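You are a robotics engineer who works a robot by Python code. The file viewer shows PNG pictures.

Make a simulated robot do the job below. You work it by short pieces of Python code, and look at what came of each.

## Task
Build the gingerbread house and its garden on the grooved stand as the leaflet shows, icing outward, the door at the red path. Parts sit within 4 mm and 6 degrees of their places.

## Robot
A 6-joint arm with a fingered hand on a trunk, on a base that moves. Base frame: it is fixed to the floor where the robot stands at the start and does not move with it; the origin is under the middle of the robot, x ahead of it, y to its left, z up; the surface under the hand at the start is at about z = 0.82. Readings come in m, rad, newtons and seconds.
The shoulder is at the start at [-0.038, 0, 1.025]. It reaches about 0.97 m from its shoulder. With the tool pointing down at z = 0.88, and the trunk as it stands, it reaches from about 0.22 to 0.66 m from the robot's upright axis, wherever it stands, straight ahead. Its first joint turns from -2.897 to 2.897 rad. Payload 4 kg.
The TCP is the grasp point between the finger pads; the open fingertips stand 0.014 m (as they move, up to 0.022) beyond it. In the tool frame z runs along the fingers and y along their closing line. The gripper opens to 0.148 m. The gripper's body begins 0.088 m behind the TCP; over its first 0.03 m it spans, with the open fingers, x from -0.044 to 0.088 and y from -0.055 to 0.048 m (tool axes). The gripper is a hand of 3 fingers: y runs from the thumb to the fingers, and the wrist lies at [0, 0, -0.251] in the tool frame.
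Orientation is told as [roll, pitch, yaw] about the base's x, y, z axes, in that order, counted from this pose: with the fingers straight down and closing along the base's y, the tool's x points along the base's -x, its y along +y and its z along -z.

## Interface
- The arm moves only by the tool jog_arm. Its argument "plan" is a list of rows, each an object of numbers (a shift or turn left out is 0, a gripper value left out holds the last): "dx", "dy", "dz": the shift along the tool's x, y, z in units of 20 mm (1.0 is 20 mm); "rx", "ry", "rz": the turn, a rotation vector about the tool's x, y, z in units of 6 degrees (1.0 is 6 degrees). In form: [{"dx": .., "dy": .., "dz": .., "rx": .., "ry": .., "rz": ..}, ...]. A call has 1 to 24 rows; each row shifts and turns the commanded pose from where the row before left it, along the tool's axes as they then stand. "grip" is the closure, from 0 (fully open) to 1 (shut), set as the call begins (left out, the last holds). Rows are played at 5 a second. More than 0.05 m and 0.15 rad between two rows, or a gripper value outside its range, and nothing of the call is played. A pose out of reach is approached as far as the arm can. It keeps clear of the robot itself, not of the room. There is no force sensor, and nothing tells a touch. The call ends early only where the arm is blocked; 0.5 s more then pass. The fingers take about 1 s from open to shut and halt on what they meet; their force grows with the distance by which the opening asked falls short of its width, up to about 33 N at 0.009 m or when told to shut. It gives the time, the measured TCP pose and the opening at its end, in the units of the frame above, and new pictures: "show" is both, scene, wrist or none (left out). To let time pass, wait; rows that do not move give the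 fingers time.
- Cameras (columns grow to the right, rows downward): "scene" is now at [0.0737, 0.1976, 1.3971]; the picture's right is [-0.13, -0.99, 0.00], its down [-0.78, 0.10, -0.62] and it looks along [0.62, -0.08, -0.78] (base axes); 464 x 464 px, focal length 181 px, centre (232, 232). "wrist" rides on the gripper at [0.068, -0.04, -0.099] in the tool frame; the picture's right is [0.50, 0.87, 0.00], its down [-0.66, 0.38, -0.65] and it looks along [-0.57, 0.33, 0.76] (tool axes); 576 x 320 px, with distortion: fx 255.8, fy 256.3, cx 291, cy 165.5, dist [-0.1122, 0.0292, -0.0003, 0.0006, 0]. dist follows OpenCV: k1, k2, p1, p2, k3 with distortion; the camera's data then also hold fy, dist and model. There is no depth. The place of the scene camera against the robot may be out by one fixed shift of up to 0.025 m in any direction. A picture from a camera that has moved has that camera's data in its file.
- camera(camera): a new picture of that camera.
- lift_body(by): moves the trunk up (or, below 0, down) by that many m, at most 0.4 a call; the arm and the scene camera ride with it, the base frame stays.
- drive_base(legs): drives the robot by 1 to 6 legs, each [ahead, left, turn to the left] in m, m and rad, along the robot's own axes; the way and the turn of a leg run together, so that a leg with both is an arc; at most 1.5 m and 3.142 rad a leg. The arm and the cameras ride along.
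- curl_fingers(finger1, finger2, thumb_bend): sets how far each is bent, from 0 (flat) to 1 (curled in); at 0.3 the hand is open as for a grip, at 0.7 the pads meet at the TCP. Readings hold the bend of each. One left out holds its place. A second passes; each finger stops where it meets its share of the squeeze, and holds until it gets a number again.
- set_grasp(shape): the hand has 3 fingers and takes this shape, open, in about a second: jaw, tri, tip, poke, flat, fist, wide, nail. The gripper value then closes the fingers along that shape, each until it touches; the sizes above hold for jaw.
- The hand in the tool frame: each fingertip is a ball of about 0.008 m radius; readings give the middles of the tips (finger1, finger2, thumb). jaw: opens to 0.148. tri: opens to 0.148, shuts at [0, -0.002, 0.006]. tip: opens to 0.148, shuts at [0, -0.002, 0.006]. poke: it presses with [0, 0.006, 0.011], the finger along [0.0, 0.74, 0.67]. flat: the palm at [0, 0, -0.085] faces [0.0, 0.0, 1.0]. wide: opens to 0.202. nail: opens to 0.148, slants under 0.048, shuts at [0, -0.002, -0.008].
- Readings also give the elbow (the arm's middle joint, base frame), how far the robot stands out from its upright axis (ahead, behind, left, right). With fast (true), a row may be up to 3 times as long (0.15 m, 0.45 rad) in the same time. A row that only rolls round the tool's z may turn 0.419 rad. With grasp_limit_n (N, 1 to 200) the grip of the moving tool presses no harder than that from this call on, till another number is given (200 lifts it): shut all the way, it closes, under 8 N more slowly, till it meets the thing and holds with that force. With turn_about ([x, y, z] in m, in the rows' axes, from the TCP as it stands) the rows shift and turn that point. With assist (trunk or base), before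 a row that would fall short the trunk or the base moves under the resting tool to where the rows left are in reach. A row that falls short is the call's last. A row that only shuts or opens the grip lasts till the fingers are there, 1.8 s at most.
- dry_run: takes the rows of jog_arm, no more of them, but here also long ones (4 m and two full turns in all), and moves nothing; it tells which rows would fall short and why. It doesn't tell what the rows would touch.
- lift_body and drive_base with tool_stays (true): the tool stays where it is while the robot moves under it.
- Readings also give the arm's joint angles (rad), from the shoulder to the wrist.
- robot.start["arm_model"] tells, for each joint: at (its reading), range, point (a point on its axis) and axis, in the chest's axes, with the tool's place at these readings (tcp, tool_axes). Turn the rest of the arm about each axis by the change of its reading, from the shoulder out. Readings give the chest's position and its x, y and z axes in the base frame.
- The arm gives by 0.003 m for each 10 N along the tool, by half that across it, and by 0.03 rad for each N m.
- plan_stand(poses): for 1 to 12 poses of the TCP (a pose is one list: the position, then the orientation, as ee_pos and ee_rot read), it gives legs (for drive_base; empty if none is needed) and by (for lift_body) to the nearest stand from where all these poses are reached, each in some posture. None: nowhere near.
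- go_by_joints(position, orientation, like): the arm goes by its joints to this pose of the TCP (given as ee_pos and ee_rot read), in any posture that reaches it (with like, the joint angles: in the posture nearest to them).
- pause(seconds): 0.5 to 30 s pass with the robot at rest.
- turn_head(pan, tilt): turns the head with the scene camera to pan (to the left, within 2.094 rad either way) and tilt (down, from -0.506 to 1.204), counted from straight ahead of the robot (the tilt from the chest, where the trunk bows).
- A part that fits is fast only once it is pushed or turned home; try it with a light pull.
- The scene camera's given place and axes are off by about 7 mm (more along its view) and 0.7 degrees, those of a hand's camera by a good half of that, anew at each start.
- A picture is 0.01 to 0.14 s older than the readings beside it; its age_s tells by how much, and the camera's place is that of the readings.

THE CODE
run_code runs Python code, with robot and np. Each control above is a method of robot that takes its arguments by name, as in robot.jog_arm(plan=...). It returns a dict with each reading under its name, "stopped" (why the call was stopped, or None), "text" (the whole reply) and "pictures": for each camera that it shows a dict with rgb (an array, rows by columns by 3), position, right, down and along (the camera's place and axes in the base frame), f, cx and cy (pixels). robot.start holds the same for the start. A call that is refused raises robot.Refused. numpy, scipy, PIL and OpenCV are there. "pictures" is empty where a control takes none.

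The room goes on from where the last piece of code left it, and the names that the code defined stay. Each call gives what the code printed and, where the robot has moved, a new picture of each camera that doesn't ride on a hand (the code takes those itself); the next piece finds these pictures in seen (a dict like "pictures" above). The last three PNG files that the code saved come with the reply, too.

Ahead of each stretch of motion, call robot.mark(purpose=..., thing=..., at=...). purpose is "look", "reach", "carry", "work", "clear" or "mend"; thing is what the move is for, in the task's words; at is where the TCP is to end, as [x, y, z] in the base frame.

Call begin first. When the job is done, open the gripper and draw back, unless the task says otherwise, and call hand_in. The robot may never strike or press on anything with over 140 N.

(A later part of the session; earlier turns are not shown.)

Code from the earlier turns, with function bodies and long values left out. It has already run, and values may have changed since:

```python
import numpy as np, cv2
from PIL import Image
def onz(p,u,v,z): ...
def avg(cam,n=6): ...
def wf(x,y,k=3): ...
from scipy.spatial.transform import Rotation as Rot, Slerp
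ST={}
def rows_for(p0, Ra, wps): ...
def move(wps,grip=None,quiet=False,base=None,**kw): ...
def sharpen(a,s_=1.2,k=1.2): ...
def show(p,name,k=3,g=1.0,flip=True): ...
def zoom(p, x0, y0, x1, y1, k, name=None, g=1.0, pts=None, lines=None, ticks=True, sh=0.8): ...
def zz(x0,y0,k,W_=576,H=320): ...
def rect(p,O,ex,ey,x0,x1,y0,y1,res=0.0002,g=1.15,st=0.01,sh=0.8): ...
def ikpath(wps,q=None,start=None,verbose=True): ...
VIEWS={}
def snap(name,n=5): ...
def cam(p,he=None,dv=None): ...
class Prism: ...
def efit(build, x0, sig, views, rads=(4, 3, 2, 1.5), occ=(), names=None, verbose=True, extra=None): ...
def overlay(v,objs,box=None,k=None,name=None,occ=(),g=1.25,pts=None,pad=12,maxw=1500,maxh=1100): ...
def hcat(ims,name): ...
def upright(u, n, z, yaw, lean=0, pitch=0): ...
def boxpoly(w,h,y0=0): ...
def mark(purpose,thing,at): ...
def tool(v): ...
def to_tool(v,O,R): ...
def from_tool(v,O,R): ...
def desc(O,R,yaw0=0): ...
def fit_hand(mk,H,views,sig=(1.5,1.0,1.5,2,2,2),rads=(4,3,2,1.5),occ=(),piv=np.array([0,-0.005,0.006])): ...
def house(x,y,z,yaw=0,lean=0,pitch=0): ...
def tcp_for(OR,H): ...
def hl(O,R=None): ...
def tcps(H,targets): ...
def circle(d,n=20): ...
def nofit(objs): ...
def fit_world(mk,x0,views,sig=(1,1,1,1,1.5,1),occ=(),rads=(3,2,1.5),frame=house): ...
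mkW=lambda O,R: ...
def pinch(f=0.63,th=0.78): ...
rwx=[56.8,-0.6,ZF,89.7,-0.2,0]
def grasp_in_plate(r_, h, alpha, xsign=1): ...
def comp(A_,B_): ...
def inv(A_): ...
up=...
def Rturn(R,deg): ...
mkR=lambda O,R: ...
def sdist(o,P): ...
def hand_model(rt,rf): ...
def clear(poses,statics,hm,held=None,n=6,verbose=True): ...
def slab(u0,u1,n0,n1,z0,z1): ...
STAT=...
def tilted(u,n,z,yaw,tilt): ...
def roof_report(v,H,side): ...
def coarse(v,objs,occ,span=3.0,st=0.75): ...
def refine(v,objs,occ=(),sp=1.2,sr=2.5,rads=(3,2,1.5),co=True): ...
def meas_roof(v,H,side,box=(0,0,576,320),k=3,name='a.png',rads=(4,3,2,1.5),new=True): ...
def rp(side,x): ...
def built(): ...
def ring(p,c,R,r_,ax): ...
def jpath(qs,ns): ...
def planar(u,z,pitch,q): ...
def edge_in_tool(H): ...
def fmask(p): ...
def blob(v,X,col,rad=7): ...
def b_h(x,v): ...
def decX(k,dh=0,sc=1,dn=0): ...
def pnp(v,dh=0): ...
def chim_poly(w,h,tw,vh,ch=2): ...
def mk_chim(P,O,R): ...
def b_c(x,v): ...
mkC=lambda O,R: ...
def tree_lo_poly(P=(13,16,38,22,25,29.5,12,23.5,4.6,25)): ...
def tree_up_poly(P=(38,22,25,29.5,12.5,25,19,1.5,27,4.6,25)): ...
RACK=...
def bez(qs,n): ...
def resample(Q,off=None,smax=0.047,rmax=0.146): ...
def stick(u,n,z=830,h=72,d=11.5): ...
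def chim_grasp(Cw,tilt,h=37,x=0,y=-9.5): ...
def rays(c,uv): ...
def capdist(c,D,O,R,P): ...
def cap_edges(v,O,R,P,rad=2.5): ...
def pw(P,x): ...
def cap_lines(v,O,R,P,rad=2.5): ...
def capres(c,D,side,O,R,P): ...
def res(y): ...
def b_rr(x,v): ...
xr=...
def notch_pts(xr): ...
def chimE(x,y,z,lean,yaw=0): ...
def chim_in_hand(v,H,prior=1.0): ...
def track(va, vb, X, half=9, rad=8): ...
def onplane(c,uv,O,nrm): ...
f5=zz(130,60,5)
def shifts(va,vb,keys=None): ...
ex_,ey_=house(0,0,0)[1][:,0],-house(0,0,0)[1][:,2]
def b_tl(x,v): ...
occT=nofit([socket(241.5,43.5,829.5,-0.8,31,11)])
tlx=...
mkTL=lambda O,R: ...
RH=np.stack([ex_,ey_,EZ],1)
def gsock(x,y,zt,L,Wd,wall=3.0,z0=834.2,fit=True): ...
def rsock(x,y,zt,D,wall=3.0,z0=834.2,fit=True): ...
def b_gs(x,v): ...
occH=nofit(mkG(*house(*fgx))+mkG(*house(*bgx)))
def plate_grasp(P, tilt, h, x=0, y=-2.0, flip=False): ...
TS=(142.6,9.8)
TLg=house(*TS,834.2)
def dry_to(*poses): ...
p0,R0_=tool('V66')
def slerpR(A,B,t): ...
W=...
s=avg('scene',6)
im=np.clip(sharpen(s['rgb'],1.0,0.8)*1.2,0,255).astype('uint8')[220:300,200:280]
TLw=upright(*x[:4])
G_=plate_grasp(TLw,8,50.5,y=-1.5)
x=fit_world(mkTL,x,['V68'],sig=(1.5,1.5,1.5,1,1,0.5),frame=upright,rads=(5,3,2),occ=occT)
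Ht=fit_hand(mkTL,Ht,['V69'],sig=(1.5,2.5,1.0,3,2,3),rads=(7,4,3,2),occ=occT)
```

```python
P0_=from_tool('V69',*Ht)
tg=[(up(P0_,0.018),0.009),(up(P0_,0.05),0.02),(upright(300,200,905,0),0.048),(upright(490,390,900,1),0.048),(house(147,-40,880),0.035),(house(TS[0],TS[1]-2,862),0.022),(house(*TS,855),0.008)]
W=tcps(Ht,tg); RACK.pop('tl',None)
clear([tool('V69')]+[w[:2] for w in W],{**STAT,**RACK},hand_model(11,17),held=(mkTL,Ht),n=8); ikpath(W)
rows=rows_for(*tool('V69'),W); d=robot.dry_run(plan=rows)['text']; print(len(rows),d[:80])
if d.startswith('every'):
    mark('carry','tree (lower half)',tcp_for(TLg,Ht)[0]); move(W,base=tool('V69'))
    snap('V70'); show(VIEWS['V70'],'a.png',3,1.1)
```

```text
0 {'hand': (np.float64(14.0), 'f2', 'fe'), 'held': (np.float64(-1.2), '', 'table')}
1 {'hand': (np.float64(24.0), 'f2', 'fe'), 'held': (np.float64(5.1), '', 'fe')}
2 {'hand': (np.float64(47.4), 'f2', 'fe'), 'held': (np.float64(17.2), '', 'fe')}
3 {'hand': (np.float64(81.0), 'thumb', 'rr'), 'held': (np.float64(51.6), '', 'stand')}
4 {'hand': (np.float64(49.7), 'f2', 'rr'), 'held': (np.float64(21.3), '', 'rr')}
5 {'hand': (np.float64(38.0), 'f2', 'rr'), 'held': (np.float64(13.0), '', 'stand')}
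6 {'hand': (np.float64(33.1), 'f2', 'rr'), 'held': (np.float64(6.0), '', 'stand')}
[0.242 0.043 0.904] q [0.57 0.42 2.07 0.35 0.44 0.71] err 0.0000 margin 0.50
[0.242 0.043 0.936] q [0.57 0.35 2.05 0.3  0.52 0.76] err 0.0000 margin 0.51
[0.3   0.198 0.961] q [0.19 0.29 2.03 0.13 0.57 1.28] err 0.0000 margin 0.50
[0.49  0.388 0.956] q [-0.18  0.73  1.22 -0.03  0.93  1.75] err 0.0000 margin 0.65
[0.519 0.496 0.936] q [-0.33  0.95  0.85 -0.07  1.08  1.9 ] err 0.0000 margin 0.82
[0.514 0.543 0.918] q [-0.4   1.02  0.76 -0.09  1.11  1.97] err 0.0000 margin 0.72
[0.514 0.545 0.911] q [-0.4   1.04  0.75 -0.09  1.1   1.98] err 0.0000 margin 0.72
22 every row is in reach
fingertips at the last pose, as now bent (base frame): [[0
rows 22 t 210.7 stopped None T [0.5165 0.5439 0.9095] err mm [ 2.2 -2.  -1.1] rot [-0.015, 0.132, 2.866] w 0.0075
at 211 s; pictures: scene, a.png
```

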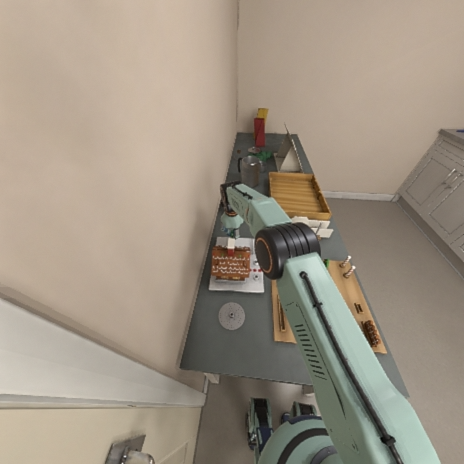

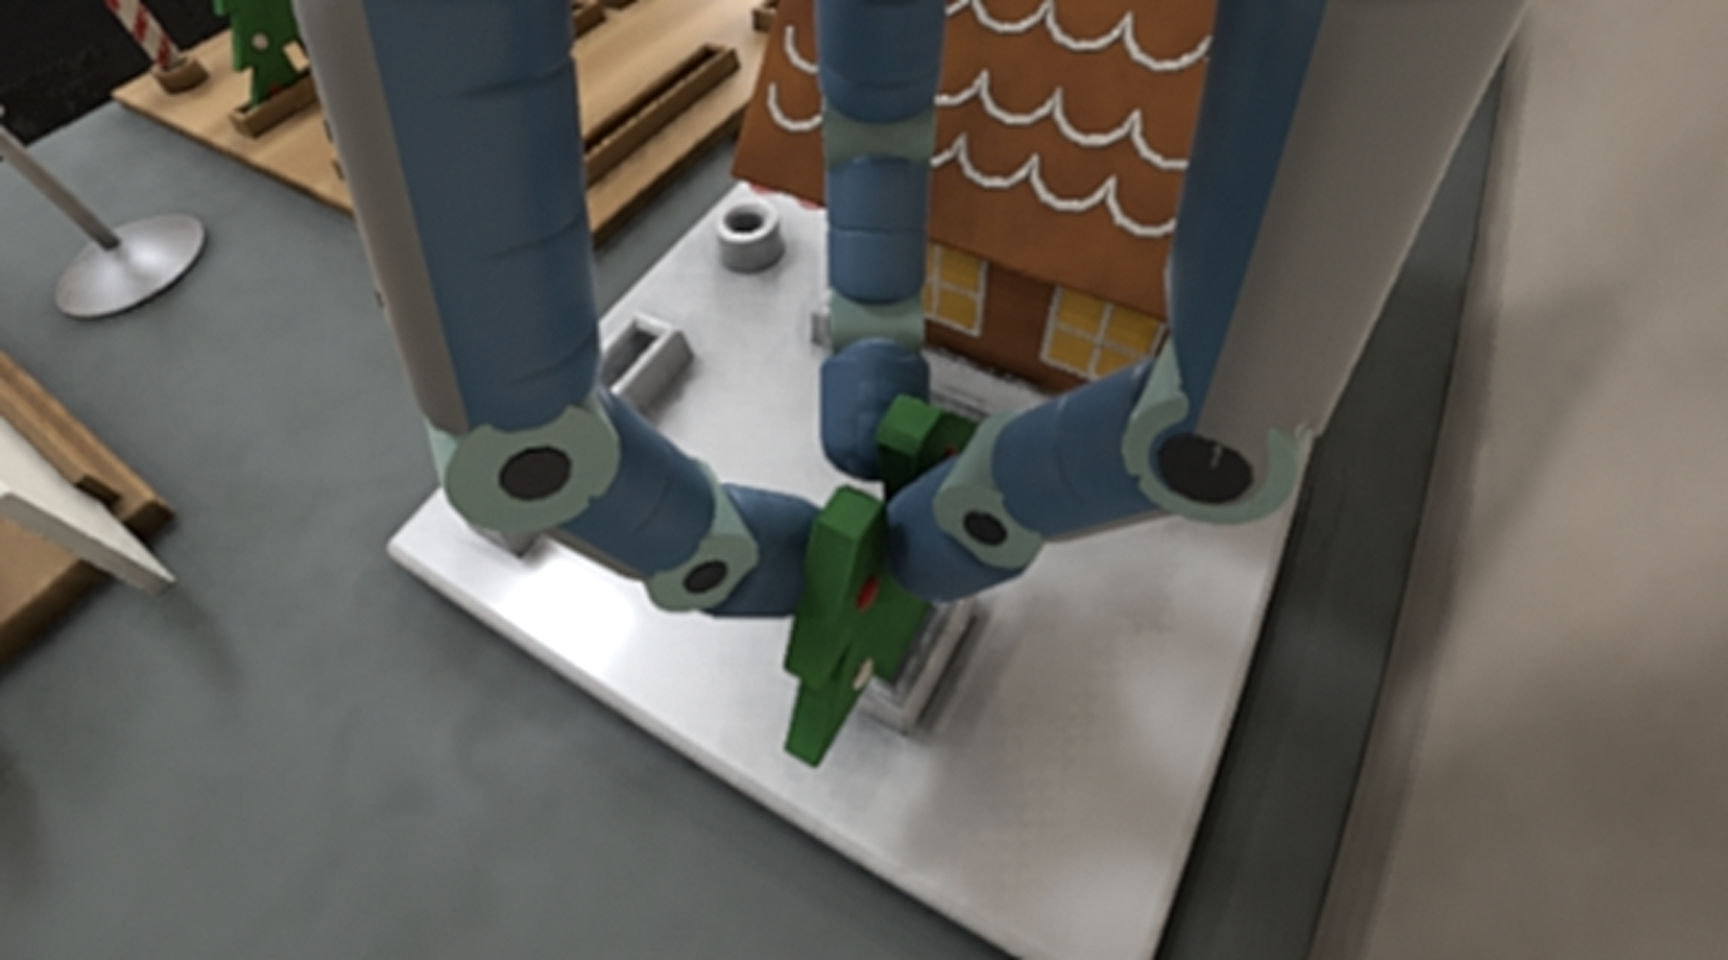

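```python
Ht=fit_hand(mkTL,Ht,['V70'],sig=(1.5,2,1.5,3,3,3),rads=(6,4,3,2,1.5))
occ=nofit(mkTL(*from_tool('V70',*Ht)))
def csock(x,y,zt,L,Wd,w1=2.4,w2=4.6,ch=2.2,z0=834.2):
    return [gsock(x,y,zt,L,Wd,w1,zt-ch),gsock(x,y,zt-ch,L,Wd,w2,z0)]
def csock2(x,y,zt,L,Wd,w1=2.4,w2=4.6,ch=2.2,z0=834.2):
    a=gsock(x,y,zt,L,Wd,w1,z0); O,_=house(x,y,zt-ch-0.1)
    return [a,Prism(boxpoly(L-2*w2,Wd-2*w2,-Wd/2+w2),0.0002,O,RH)]
GV=['V23','V24','V70']
def b_ts(x,v):
    i=GV.index(v); d=x[8+3*i:11+3*i]
    return csock2(x[1]+d[0],x[2]+d[1],x[0]+d[2],x[3],x[4],x[5],x[6],x[7],834.2+d[2])
tsx=efit(b_ts,[848,142.6,9.8,37.5,18.5,2.4,4.6,2.2]+[0]*9,[1,1.5,1.5,1.5,1,0.7,0.7,0.7]+[0.5]*6+[1.5,1.5,1],GV,rads=(2.5,2,1.5),occ=occ,names='zt x y L W w1 w2 ch'.split()+['d']*9)
hcat([overlay('V23',b_ts(tsx,'V23'),k=8,g=1.2),overlay('V70',b_ts(tsx,'V70')+mkTL(*from_tool('V70',*Ht)),box=(250,150,345,265),k=9,g=1.2)],'a.png')
zoom(cam(VIEWS['V70']),270,185,340,255,14,'b.png',1.3);
```

```text
{'V70': 144} rms 0.30
x=0.15(0.36) y=-0.24(0.21) z=-0.42(0.52) rx=2.38(0.19) ry=-0.71(0.49) rz=0.62(0.30)
 in hand [-7.4 -3.5 54.9] | world u,n,z=[514.5 548.  854.3] yaw 0.97 lean 2.02 pitch -0.66
{'V23': 110, 'V24': 121, 'V70': 94} rms 0.33
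zt=849.65(0.52) x=141.51(0.49) y=9.98(0.50) L=36.95(0.64) W=19.01(0.69) w1=4.11(0.19) w2=4.96(0.22) ch=2.16(0.52) d=0.27(0.39) d=-0.12(0.36) d=0.22(0.46) d=-0.26(0.39) d=0.14(0.36) d=-0.20(0.45) d=-1.18(0.82) d=-0.01(0.42) d=0.25(0.98)
at 211 s; pictures: a.png, b.png
```

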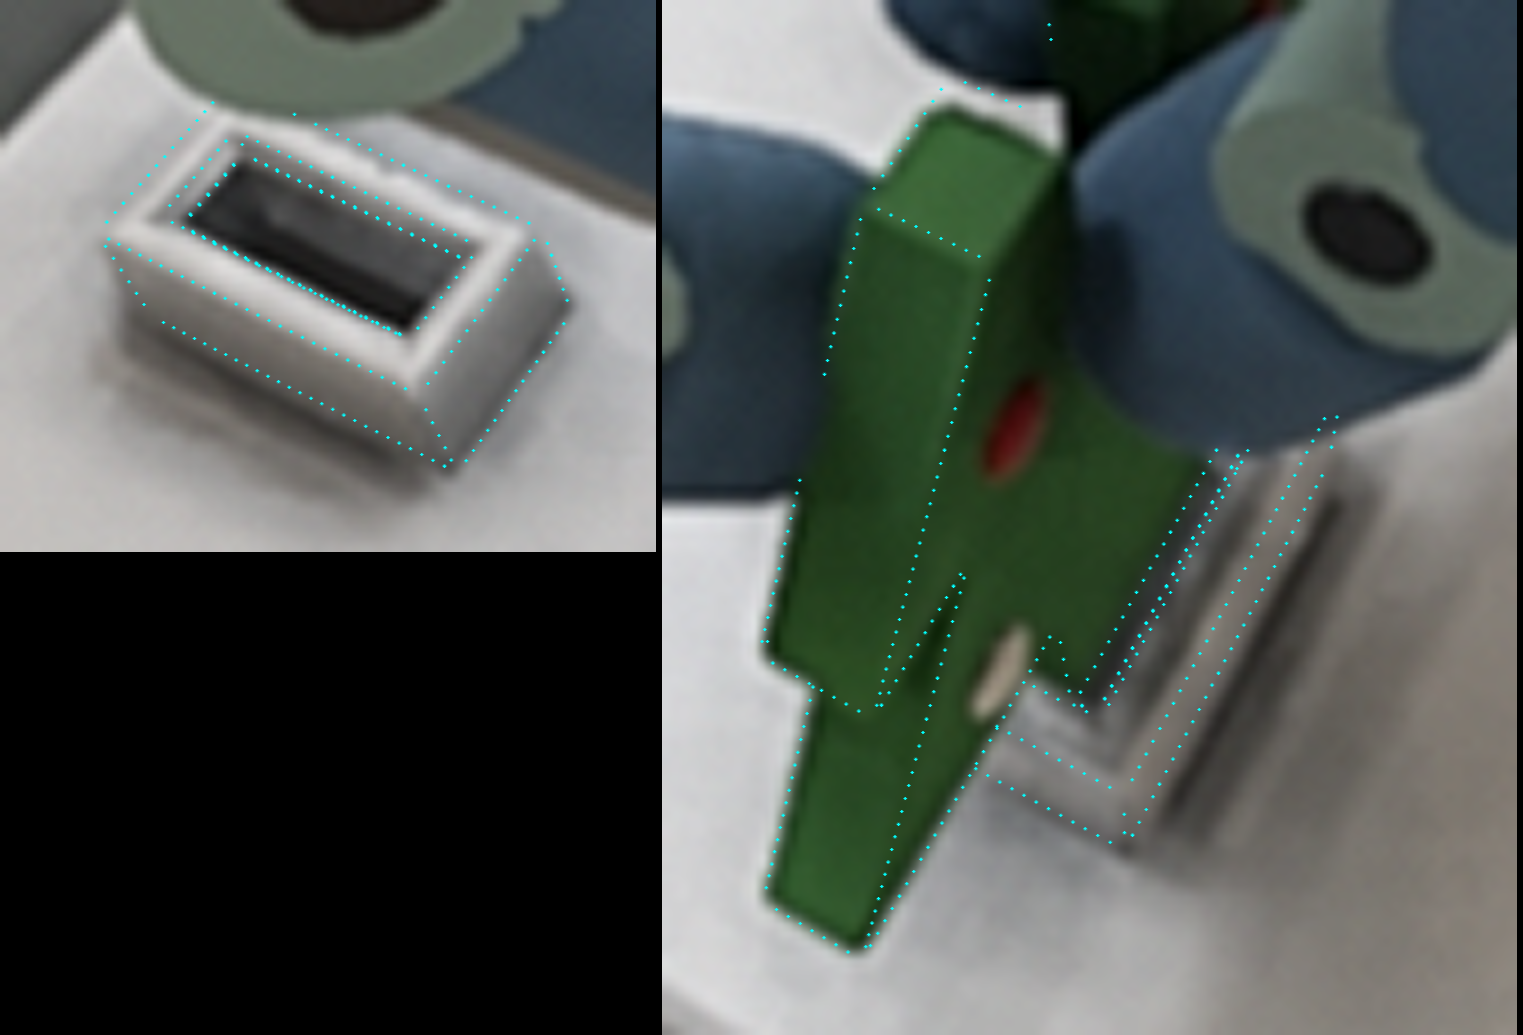

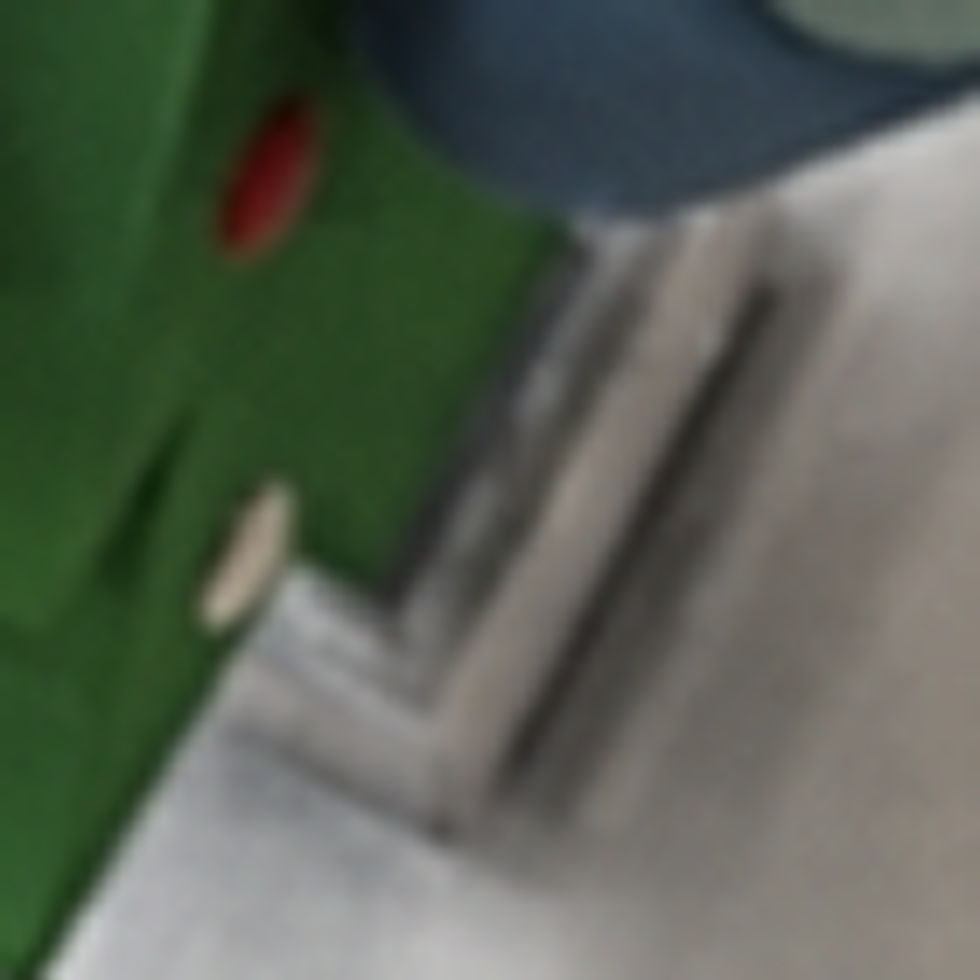

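```python
c=cam(VIEWS['V70']); f=zz(270,185,14); print(hl(c['position']))
for nm,q,z in (('outer bottom',(447,835),834.2),('outer top',(432,722),848),('inner',(392,605),845.5),('inner far',(575,240),845.5),('chamfer top',(402,652),848),('far bottom',(790,265),834.2),('far top',(700,195),848)):
    print(nm,hl(onz(c,*f(*q),z/1000)))
O_,_=house(0,0,848); O2,_=house(0,0,834.2)
hcat([rect(cam(VIEWS[v]),O,ex_,ey_,0.115,0.170,-0.010,0.030,res=0.00012,g=1.15,st=0.005) for v,O in (('V23',O_),('V70',O_),('V23',O2),('V70',O2))],'a.png')
hcat([overlay('V70',[rsock(38.2,-107.3,848,23,3),gsock(130,-106,848,83,18.5)],box=(190,55,275,145),k=9,g=1.1),overlay('V70',mkR(*rp(1,xr[6:])),box=(230,0,400,125),k=6,g=1.1)],'b.png')
```

```text
[ 199.8   41.5 1016.5]
outer bottom [158.7  19.9 834.2]
outer top [157.5  18.4 848. ]
inner [152.7  13.7 845.5]
inner far [131.5  12.9 845.5]
chamfer top [155.2  15.6 848. ]
far bottom [122.8  21.9 834.2]
far top [127.3  17.8 848. ]
at 211 s; pictures: a.png, b.png
```

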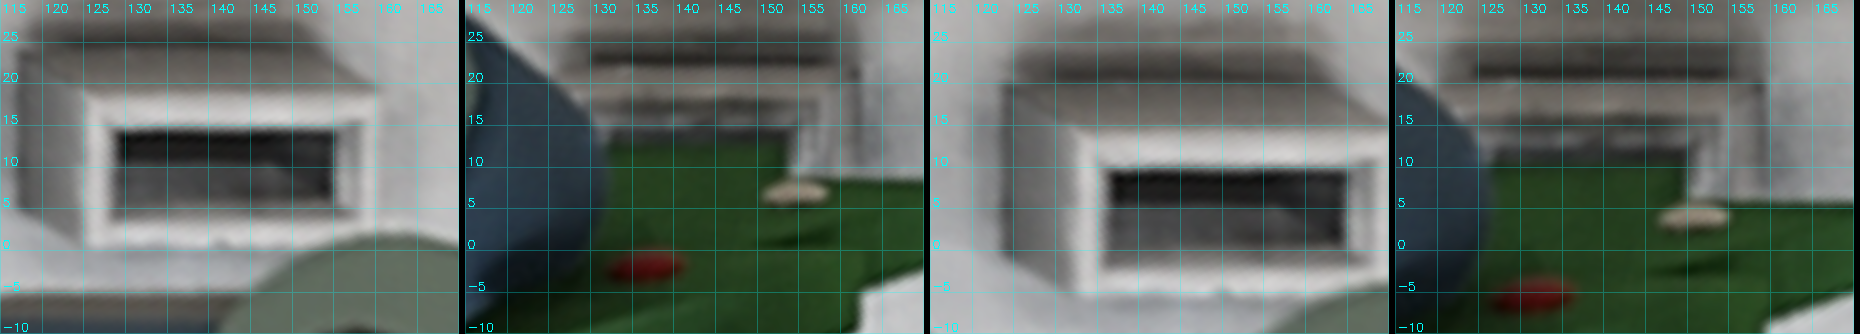

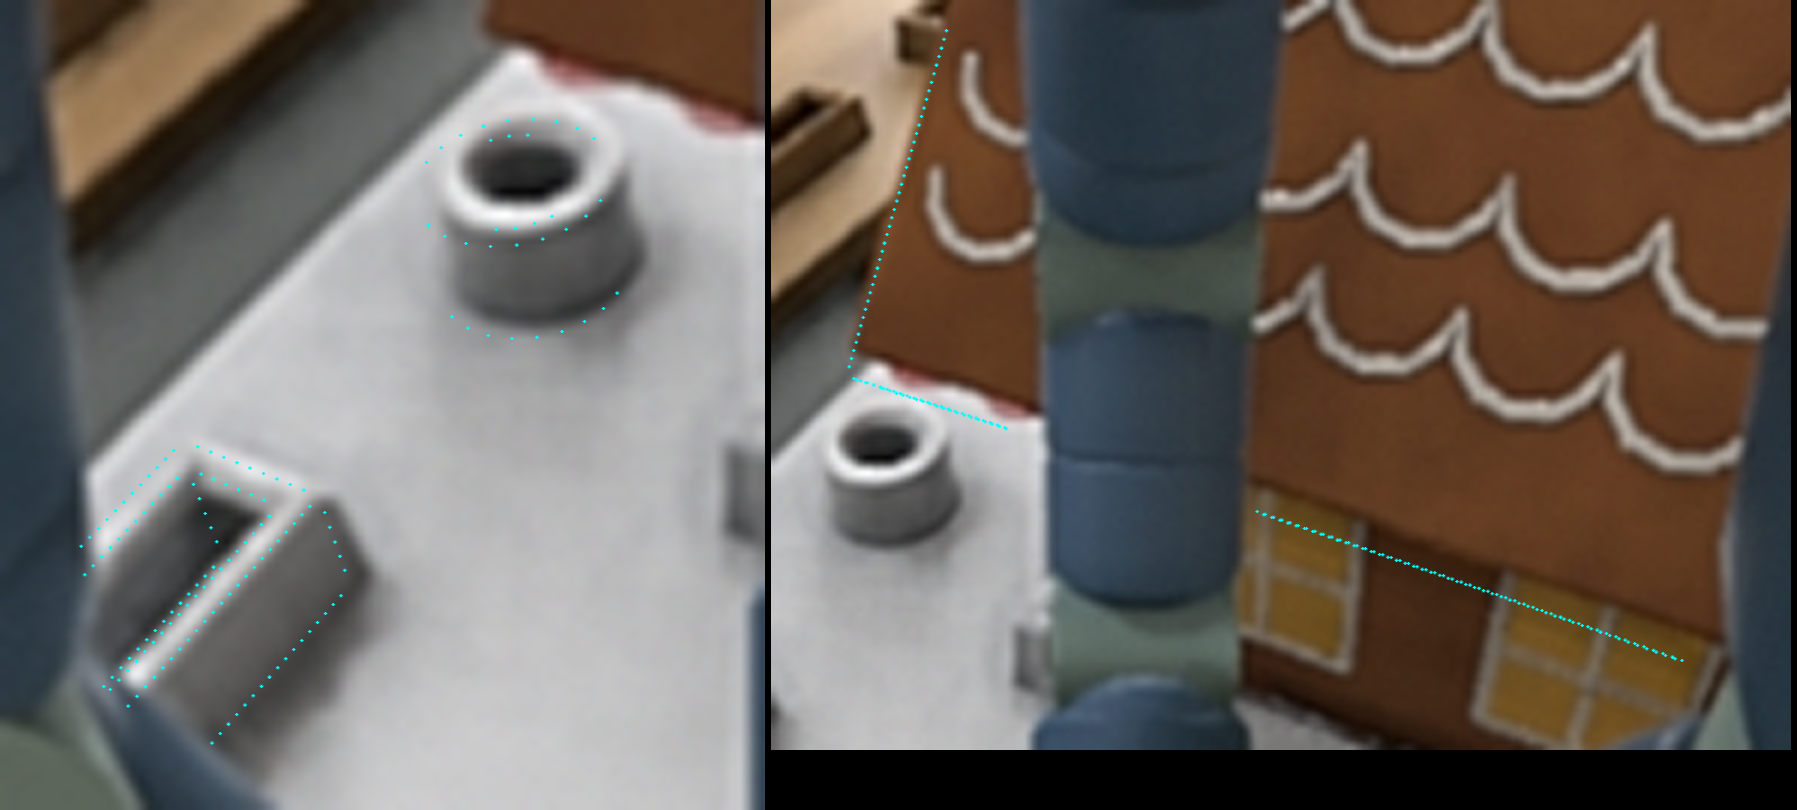

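```python
c=cam(VIEWS['V24'])
for q in ((150,745),(692,216)): print('V24',hl(onz(c,*wf(*q),0.8342)))
c=cam(VIEWS['V70']); print('V70',hl(onz(c,*wf(388,545),0.8342)),hl(onz(c,*wf(1160,940),0.8342)),hl(onz(c,*wf(742,182),0.8342)))
c=cam(VIEWS['V66']); print('V66',hl(onz(c,*f5(305,382),0.8342)))
def plate(x0,x1,y0,y1,zt=834.2,h=8):
    O,_=house((x0+x1)/2,(y0+y1)/2,zt-h/2); return Prism(boxpoly(x1-x0,y1-y0,-(y1-y0)/2),h/1000,O,RH)
show(VIEWS['V25'],'a.png',3,1.0)
```

```text
V24 [186.8  84.8 834.2]
V24 [ 185.1 -133.9  834.2]
V70 [ 185.7 -134.4  834.2] [171.8  86.5 834.2] [   2.7 -134.2  834.2]
V66 [ -98.4 -134.7  834.2]
at 211 s; pictures: a.png
```

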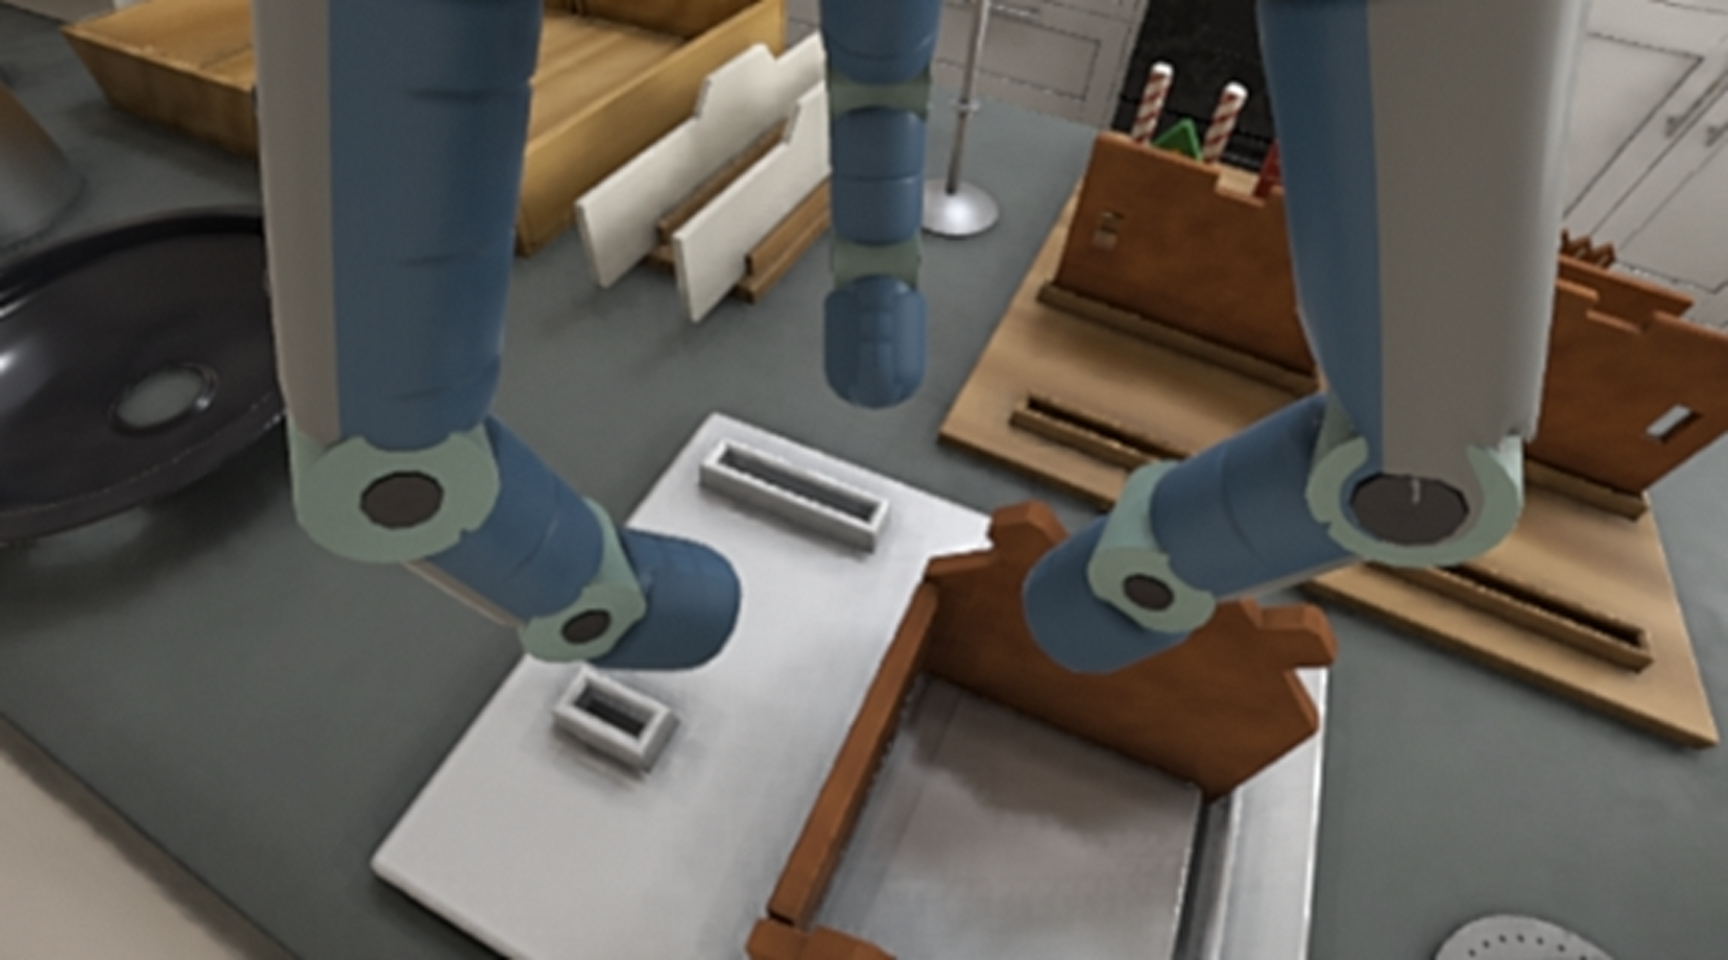

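```python
def frect(x,y,z,L,Wd):
    O,_=house(x,y,z-0.1); return Prism(boxpoly(L,Wd,-Wd/2),0.0002,O,RH)
def fcirc(x,y,z,D):
    O,_=house(x,y,z-0.1); return Prism(circle(D,24),0.0002,O,RH,name='cyl')
def solid(x,y,zt,L,Wd,z0=834.2):
    O,_=house(x,y,(zt+z0)/2); return Prism(boxpoly(L,Wd,-Wd/2),(zt-z0)/1000,O,RH)
def solidc(x,y,zt,D,z0=834.2):
    O,_=house(x,y,(zt+z0)/2); return Prism(circle(D,24),(zt-z0)/1000,O,RH,name='cyl')
GN='x0 x1 y0 y1 zt tx ty tL W fx fy fL sx sy D s2x'.split()
def garden(g):
    x0,x1,y0,y1,zt,tx,ty,tL,W_,fx,fy,fL,sx,sy,D,s2x=g
    return [frect((x0+x1)/2,(y0+y1)/2,833.6,x1-x0,y1-y0),solid(tx,ty,zt,tL,W_),solid(fx,fy,zt,fL,W_),solidc(sx,sy,zt,D),solidc(s2x,sy,zt,D)]
def moved(objs,v,d):
    p=VIEWS[v]; Rd=Rot.from_rotvec(np.array(d[3:])/1000).as_matrix()
    return [Prism(o.poly,o.t,p['tcp']+Rd.T@(o.O-p['tcp']-np.array(d[:3])/1000),Rd.T@o.R,o.holes,o.name,o.fit) for o in objs]
GV=['V23','V24','V25','V10','V49','V52']
def b_g2(x,v):
    i=GV.index(v); return moved(garden(x[:16]),v,x[16+6*i:22+6*i])
g0=[-98.5,186.5,-134.3,85.5,847.5,142,9.8,37,19,130,-106,83,38,-107.3,23.5,-37.8]
gx2=efit(b_g2,g0+[0]*36,[1.5]*4+[1]+[1.5]*11+([0.5]*3+[1]*3)*5+[1.2]*3+[2]*3,GV,rads=(3,2,1.5),occ=occH+nofit(mkW(*house(*rwx))),names=GN+['d']*36)
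GD=gx2[:16]
hcat([overlay('V23',b_g2(gx2,'V23'),box=(30,60,300,300),k=3,g=1.2,occ=occH),overlay('V25',b_g2(gx2,'V25'),box=(110,120,340,320),k=4,g=1.2,occ=occH)],'a.png')
refine('V70',garden(GD)+mkR(*rp(1,xr[6:])),occ=occ,sp=1.5,rads=(5,3,2,1.5))
overlay('V70',garden(GD)+mkR(*rp(1,xr[6:])),box=(110,0,450,320),k=4,name='b.png',g=1.1,occ=nofit(mkTL(*from_tool('V70',*Ht))))
P=from_tool('V70',*Ht); print(desc(*P),hl(P[0]))
```

```text
{'V23': 601, 'V24': 658, 'V25': 472, 'V10': 189, 'V49': 153, 'V52': 162} rms 0.23
x0=-99.64(0.33) x1=189.23(0.31) y0=-136.46(0.36) y1=87.17(0.25) zt=849.97(0.31) tx=142.22(0.48) ty=9.47(0.32) tL=37.58(0.78) W=20.37(0.36) fx=129.77(0.52) fy=-105.12(0.38) fL=82.58(0.80) sx=37.88(0.72) sy=-107.43(0.74) D=23.56(1.05) s2x=-37.04(0.99) d=-0.09(0.28) d=-0.14(0.26) d=-0.43(0.23) d=0.55(0.76) d=0.20(0.87) d=1.27(0.71) d=0.46(0.28) d=-0.12(0.25) d=0.48(0.21) d=0.05(0.73) d=-1.23(0.86) d=0.46(0.68) d=-0.07(0.30) d=0.11(0.28) d=-0.36(0.33) d=0.30(0.87) d=0.28(0.89) d=0.37(0.76) d=-0.45(0.39) d=0.42(0.27) d=-0.51(0.32) d=0.08(0.93) d=0.75(0.93) d=0.03(0.88) d=-0.18(0.44) d=-0.01(0.46) d=-0.46(0.33) d=-0.38(0.94) d=0.52(0.92) d=0.23(0.98) d=0.60(0.87) d=-1.08(0.68) d=1.96(0.63) d=-0.61(1.71) d=-1.46(1.81) d=-0.38(1.84)
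{'V70': 686} rms 0.28
x=0.75(0.12) y=-0.65(0.13) z=1.57(0.18) rx=6.87(1.19) ry=-4.08(1.65) rz=2.80(0.62)
b.png box (110, 0, 450, 320) k 4
u,n,z=[515.5 548.  855.9] yaw 1.14 lean 2.46 pitch -0.54 [144.1  10.2 855.9]
at 211 s; pictures: a.png, b.png
```

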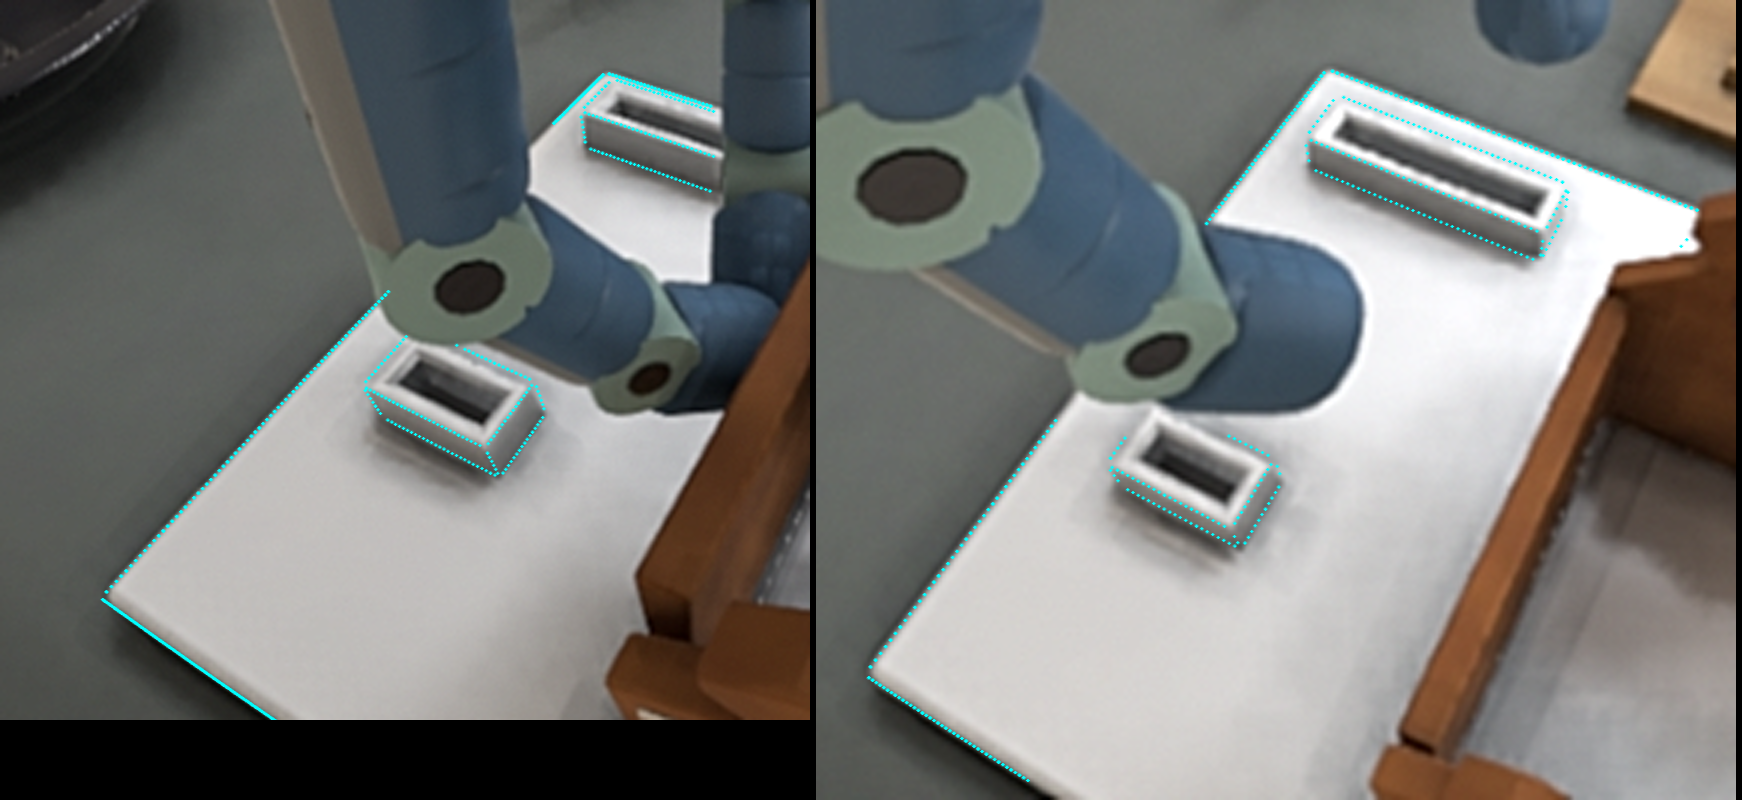

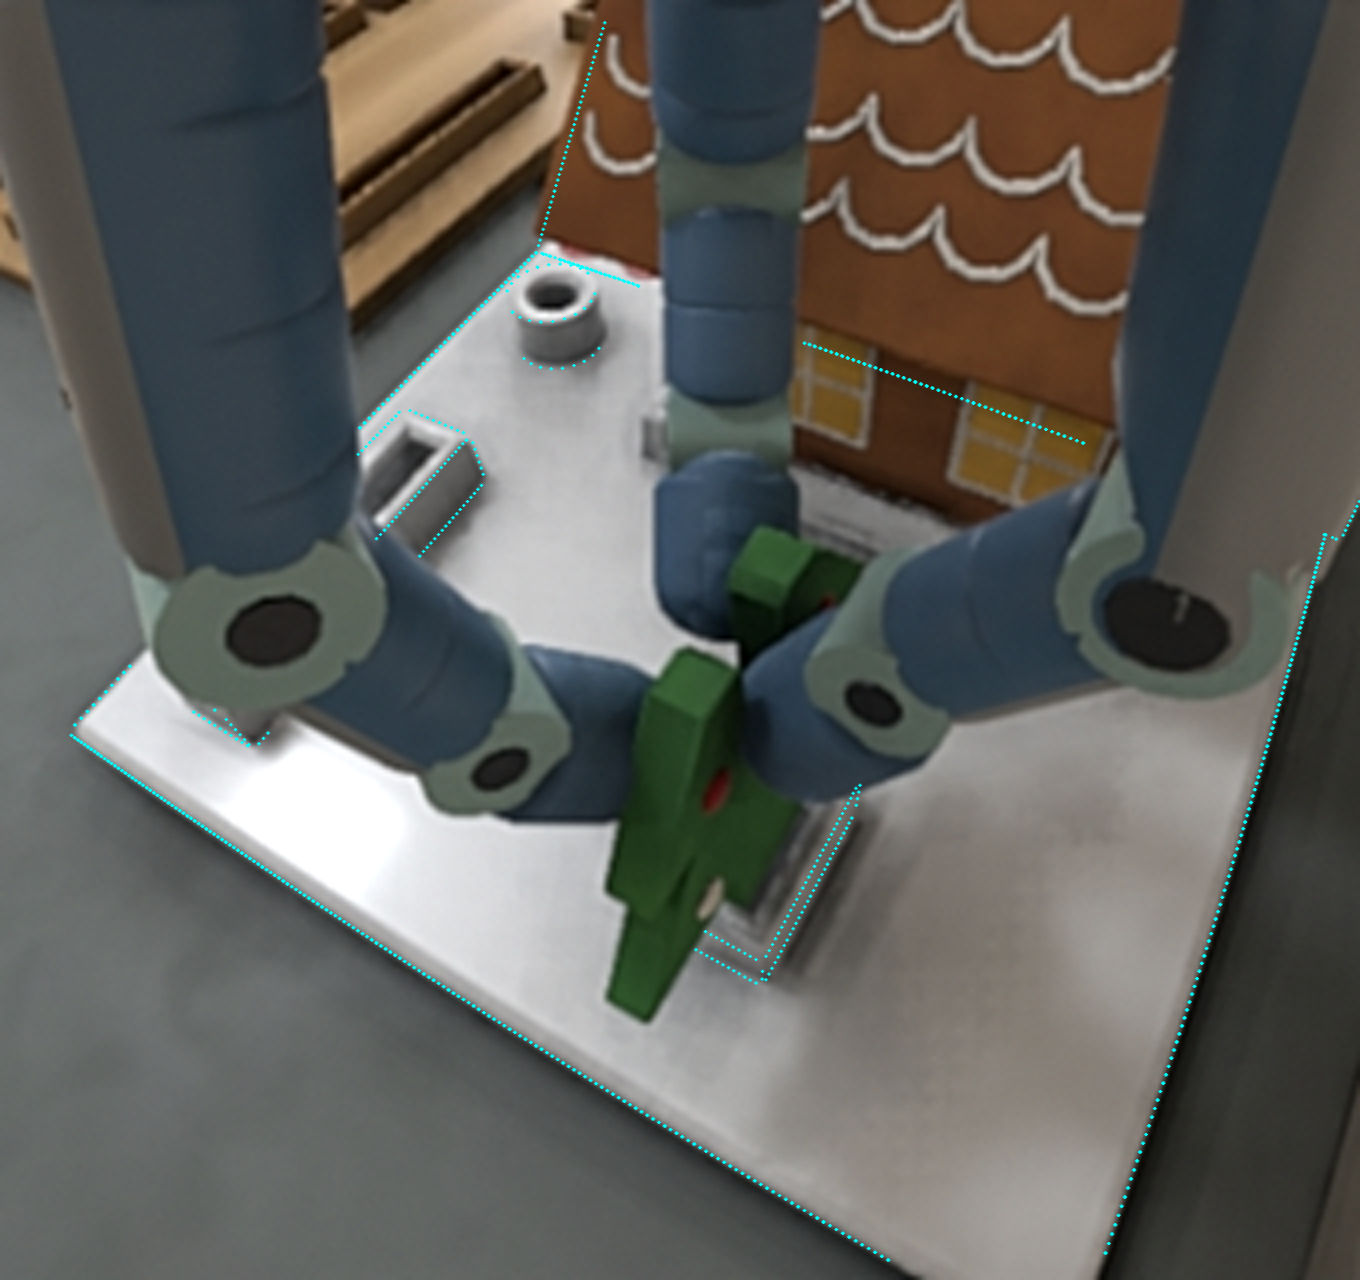

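```python
VIEWS['V70'].pop('dv')
W=tcps(Ht,[(house(140.2,9.6,852),0.003),(house(140.2,9.6,847),0.003)])
move(W,base=tool('V70'))
snap('V71'); Ht2=fit_hand(mkTL,Ht,['V71'],sig=(1,1,1,2,2,2),rads=(3,2,1.5))
c=cam(VIEWS['V71'])
hcat([overlay('V71',mkTL(*from_tool('V71',*Ht2)),box=(250,150,345,265),k=8,g=1.2),zoom(c,270,185,340,255,13,None,1.3)],'a.png')
```

```text
rows 4 t 211.8 stopped None T [0.5109 0.5462 0.9023] err mm [-0.   1.3 -0.1] rot [0.017, 0.14, 2.877] w 0.0075
{'V71': 142} rms 0.30
x=0.08(0.32) y=-0.07(0.19) z=-0.16(0.45) rx=0.04(0.19) ry=-0.07(0.47) rz=0.14(0.31)
 in hand [-7.4 -3.6 54.7] | world u,n,z=[511.9 547.  846.7] yaw 1.30 lean 0.35 pitch -0.38
at 212 s; pictures: scene, a.png
```

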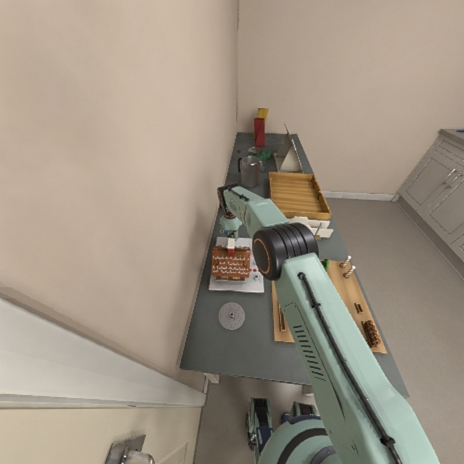

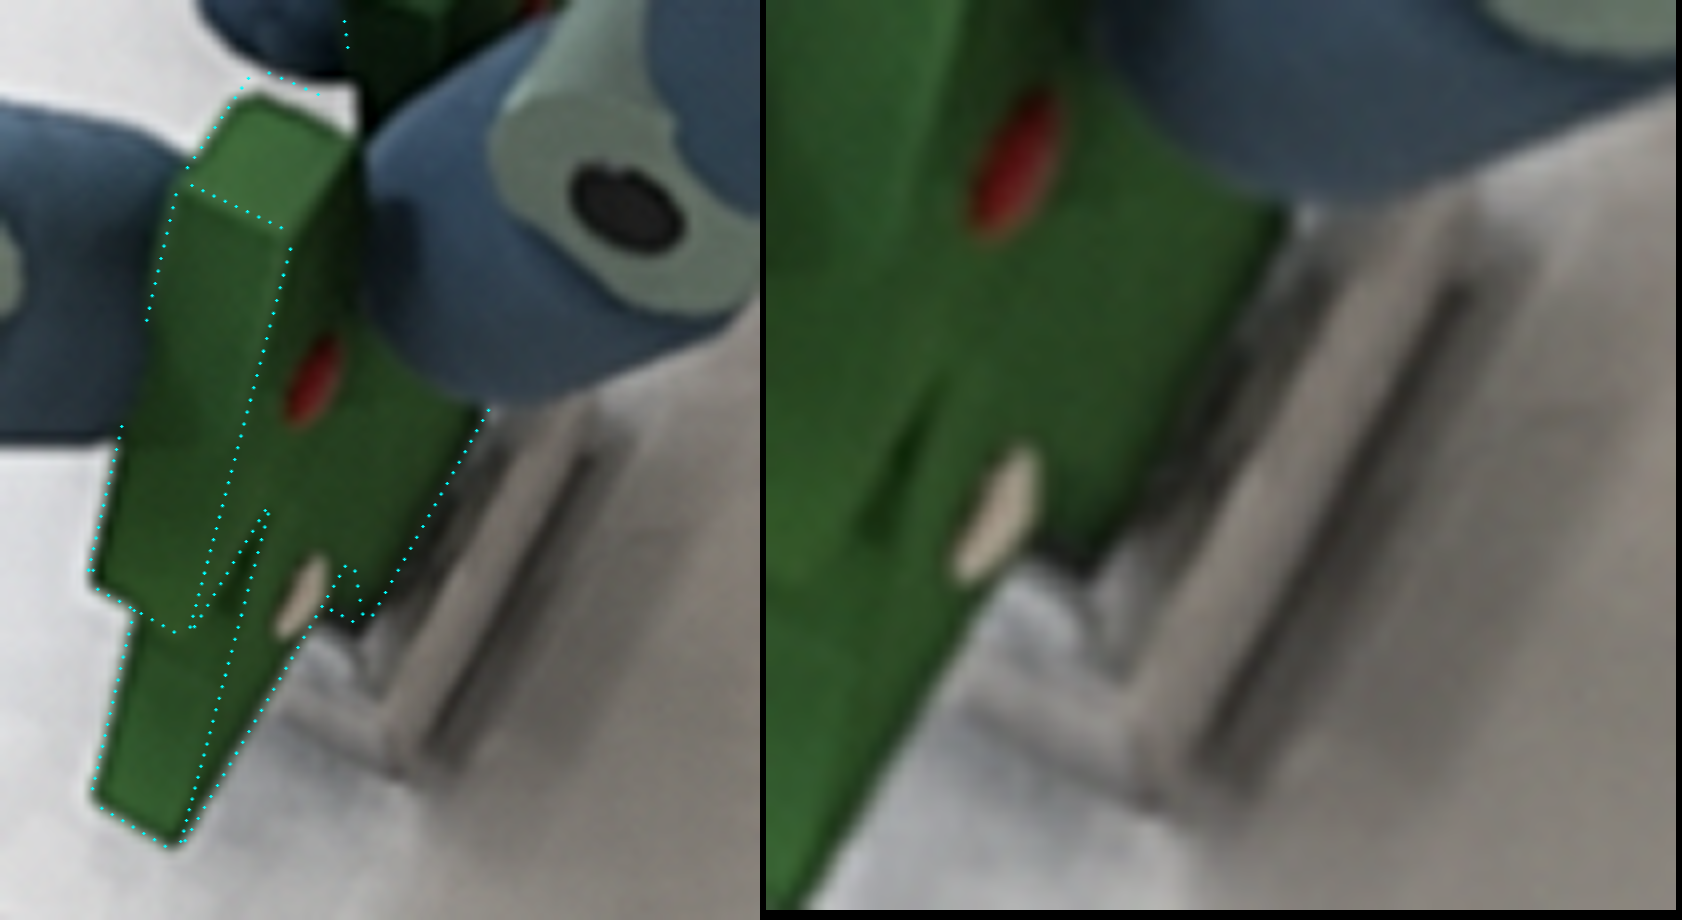

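```python
pT,RT=tool('V71')
move([(pT-ey_*0.0003+[0,0,-0.0128],RT,0.0035)],base=(pT,RT))
snap('V72'); Ht3=fit_hand(mkTL,Ht2,['V72'],sig=(1,1,2,2,2,2),rads=(4,3,2,1.5),occ=nofit([gsock(140.2,9.6,849,37,19,4.6)]))
c=cam(VIEWS['V72'])
hcat([overlay('V72',mkTL(*from_tool('V72',*Ht3)),box=(250,150,345,265),k=8,g=1.2),zoom(c,270,185,340,255,13,None,1.3)],'a.png')
```

```text
rows 4 t 213.0 stopped None T [0.5107 0.5446 0.8898] err mm [-1.   1.   0.7] rot [0.017, 0.14, 2.876] w 0.0074
{'V72': 127} rms 0.26
x=0.16(0.30) y=0.01(0.21) z=-0.10(0.46) rx=0.40(0.29) ry=0.42(0.44) rz=-0.26(0.52)
 in hand [-6.9 -3.9 54.6] | world u,n,z=[513.  547.7 835.2] yaw 1.68 lean 0.75 pitch 0.10
at 213 s; pictures: scene, a.png
```

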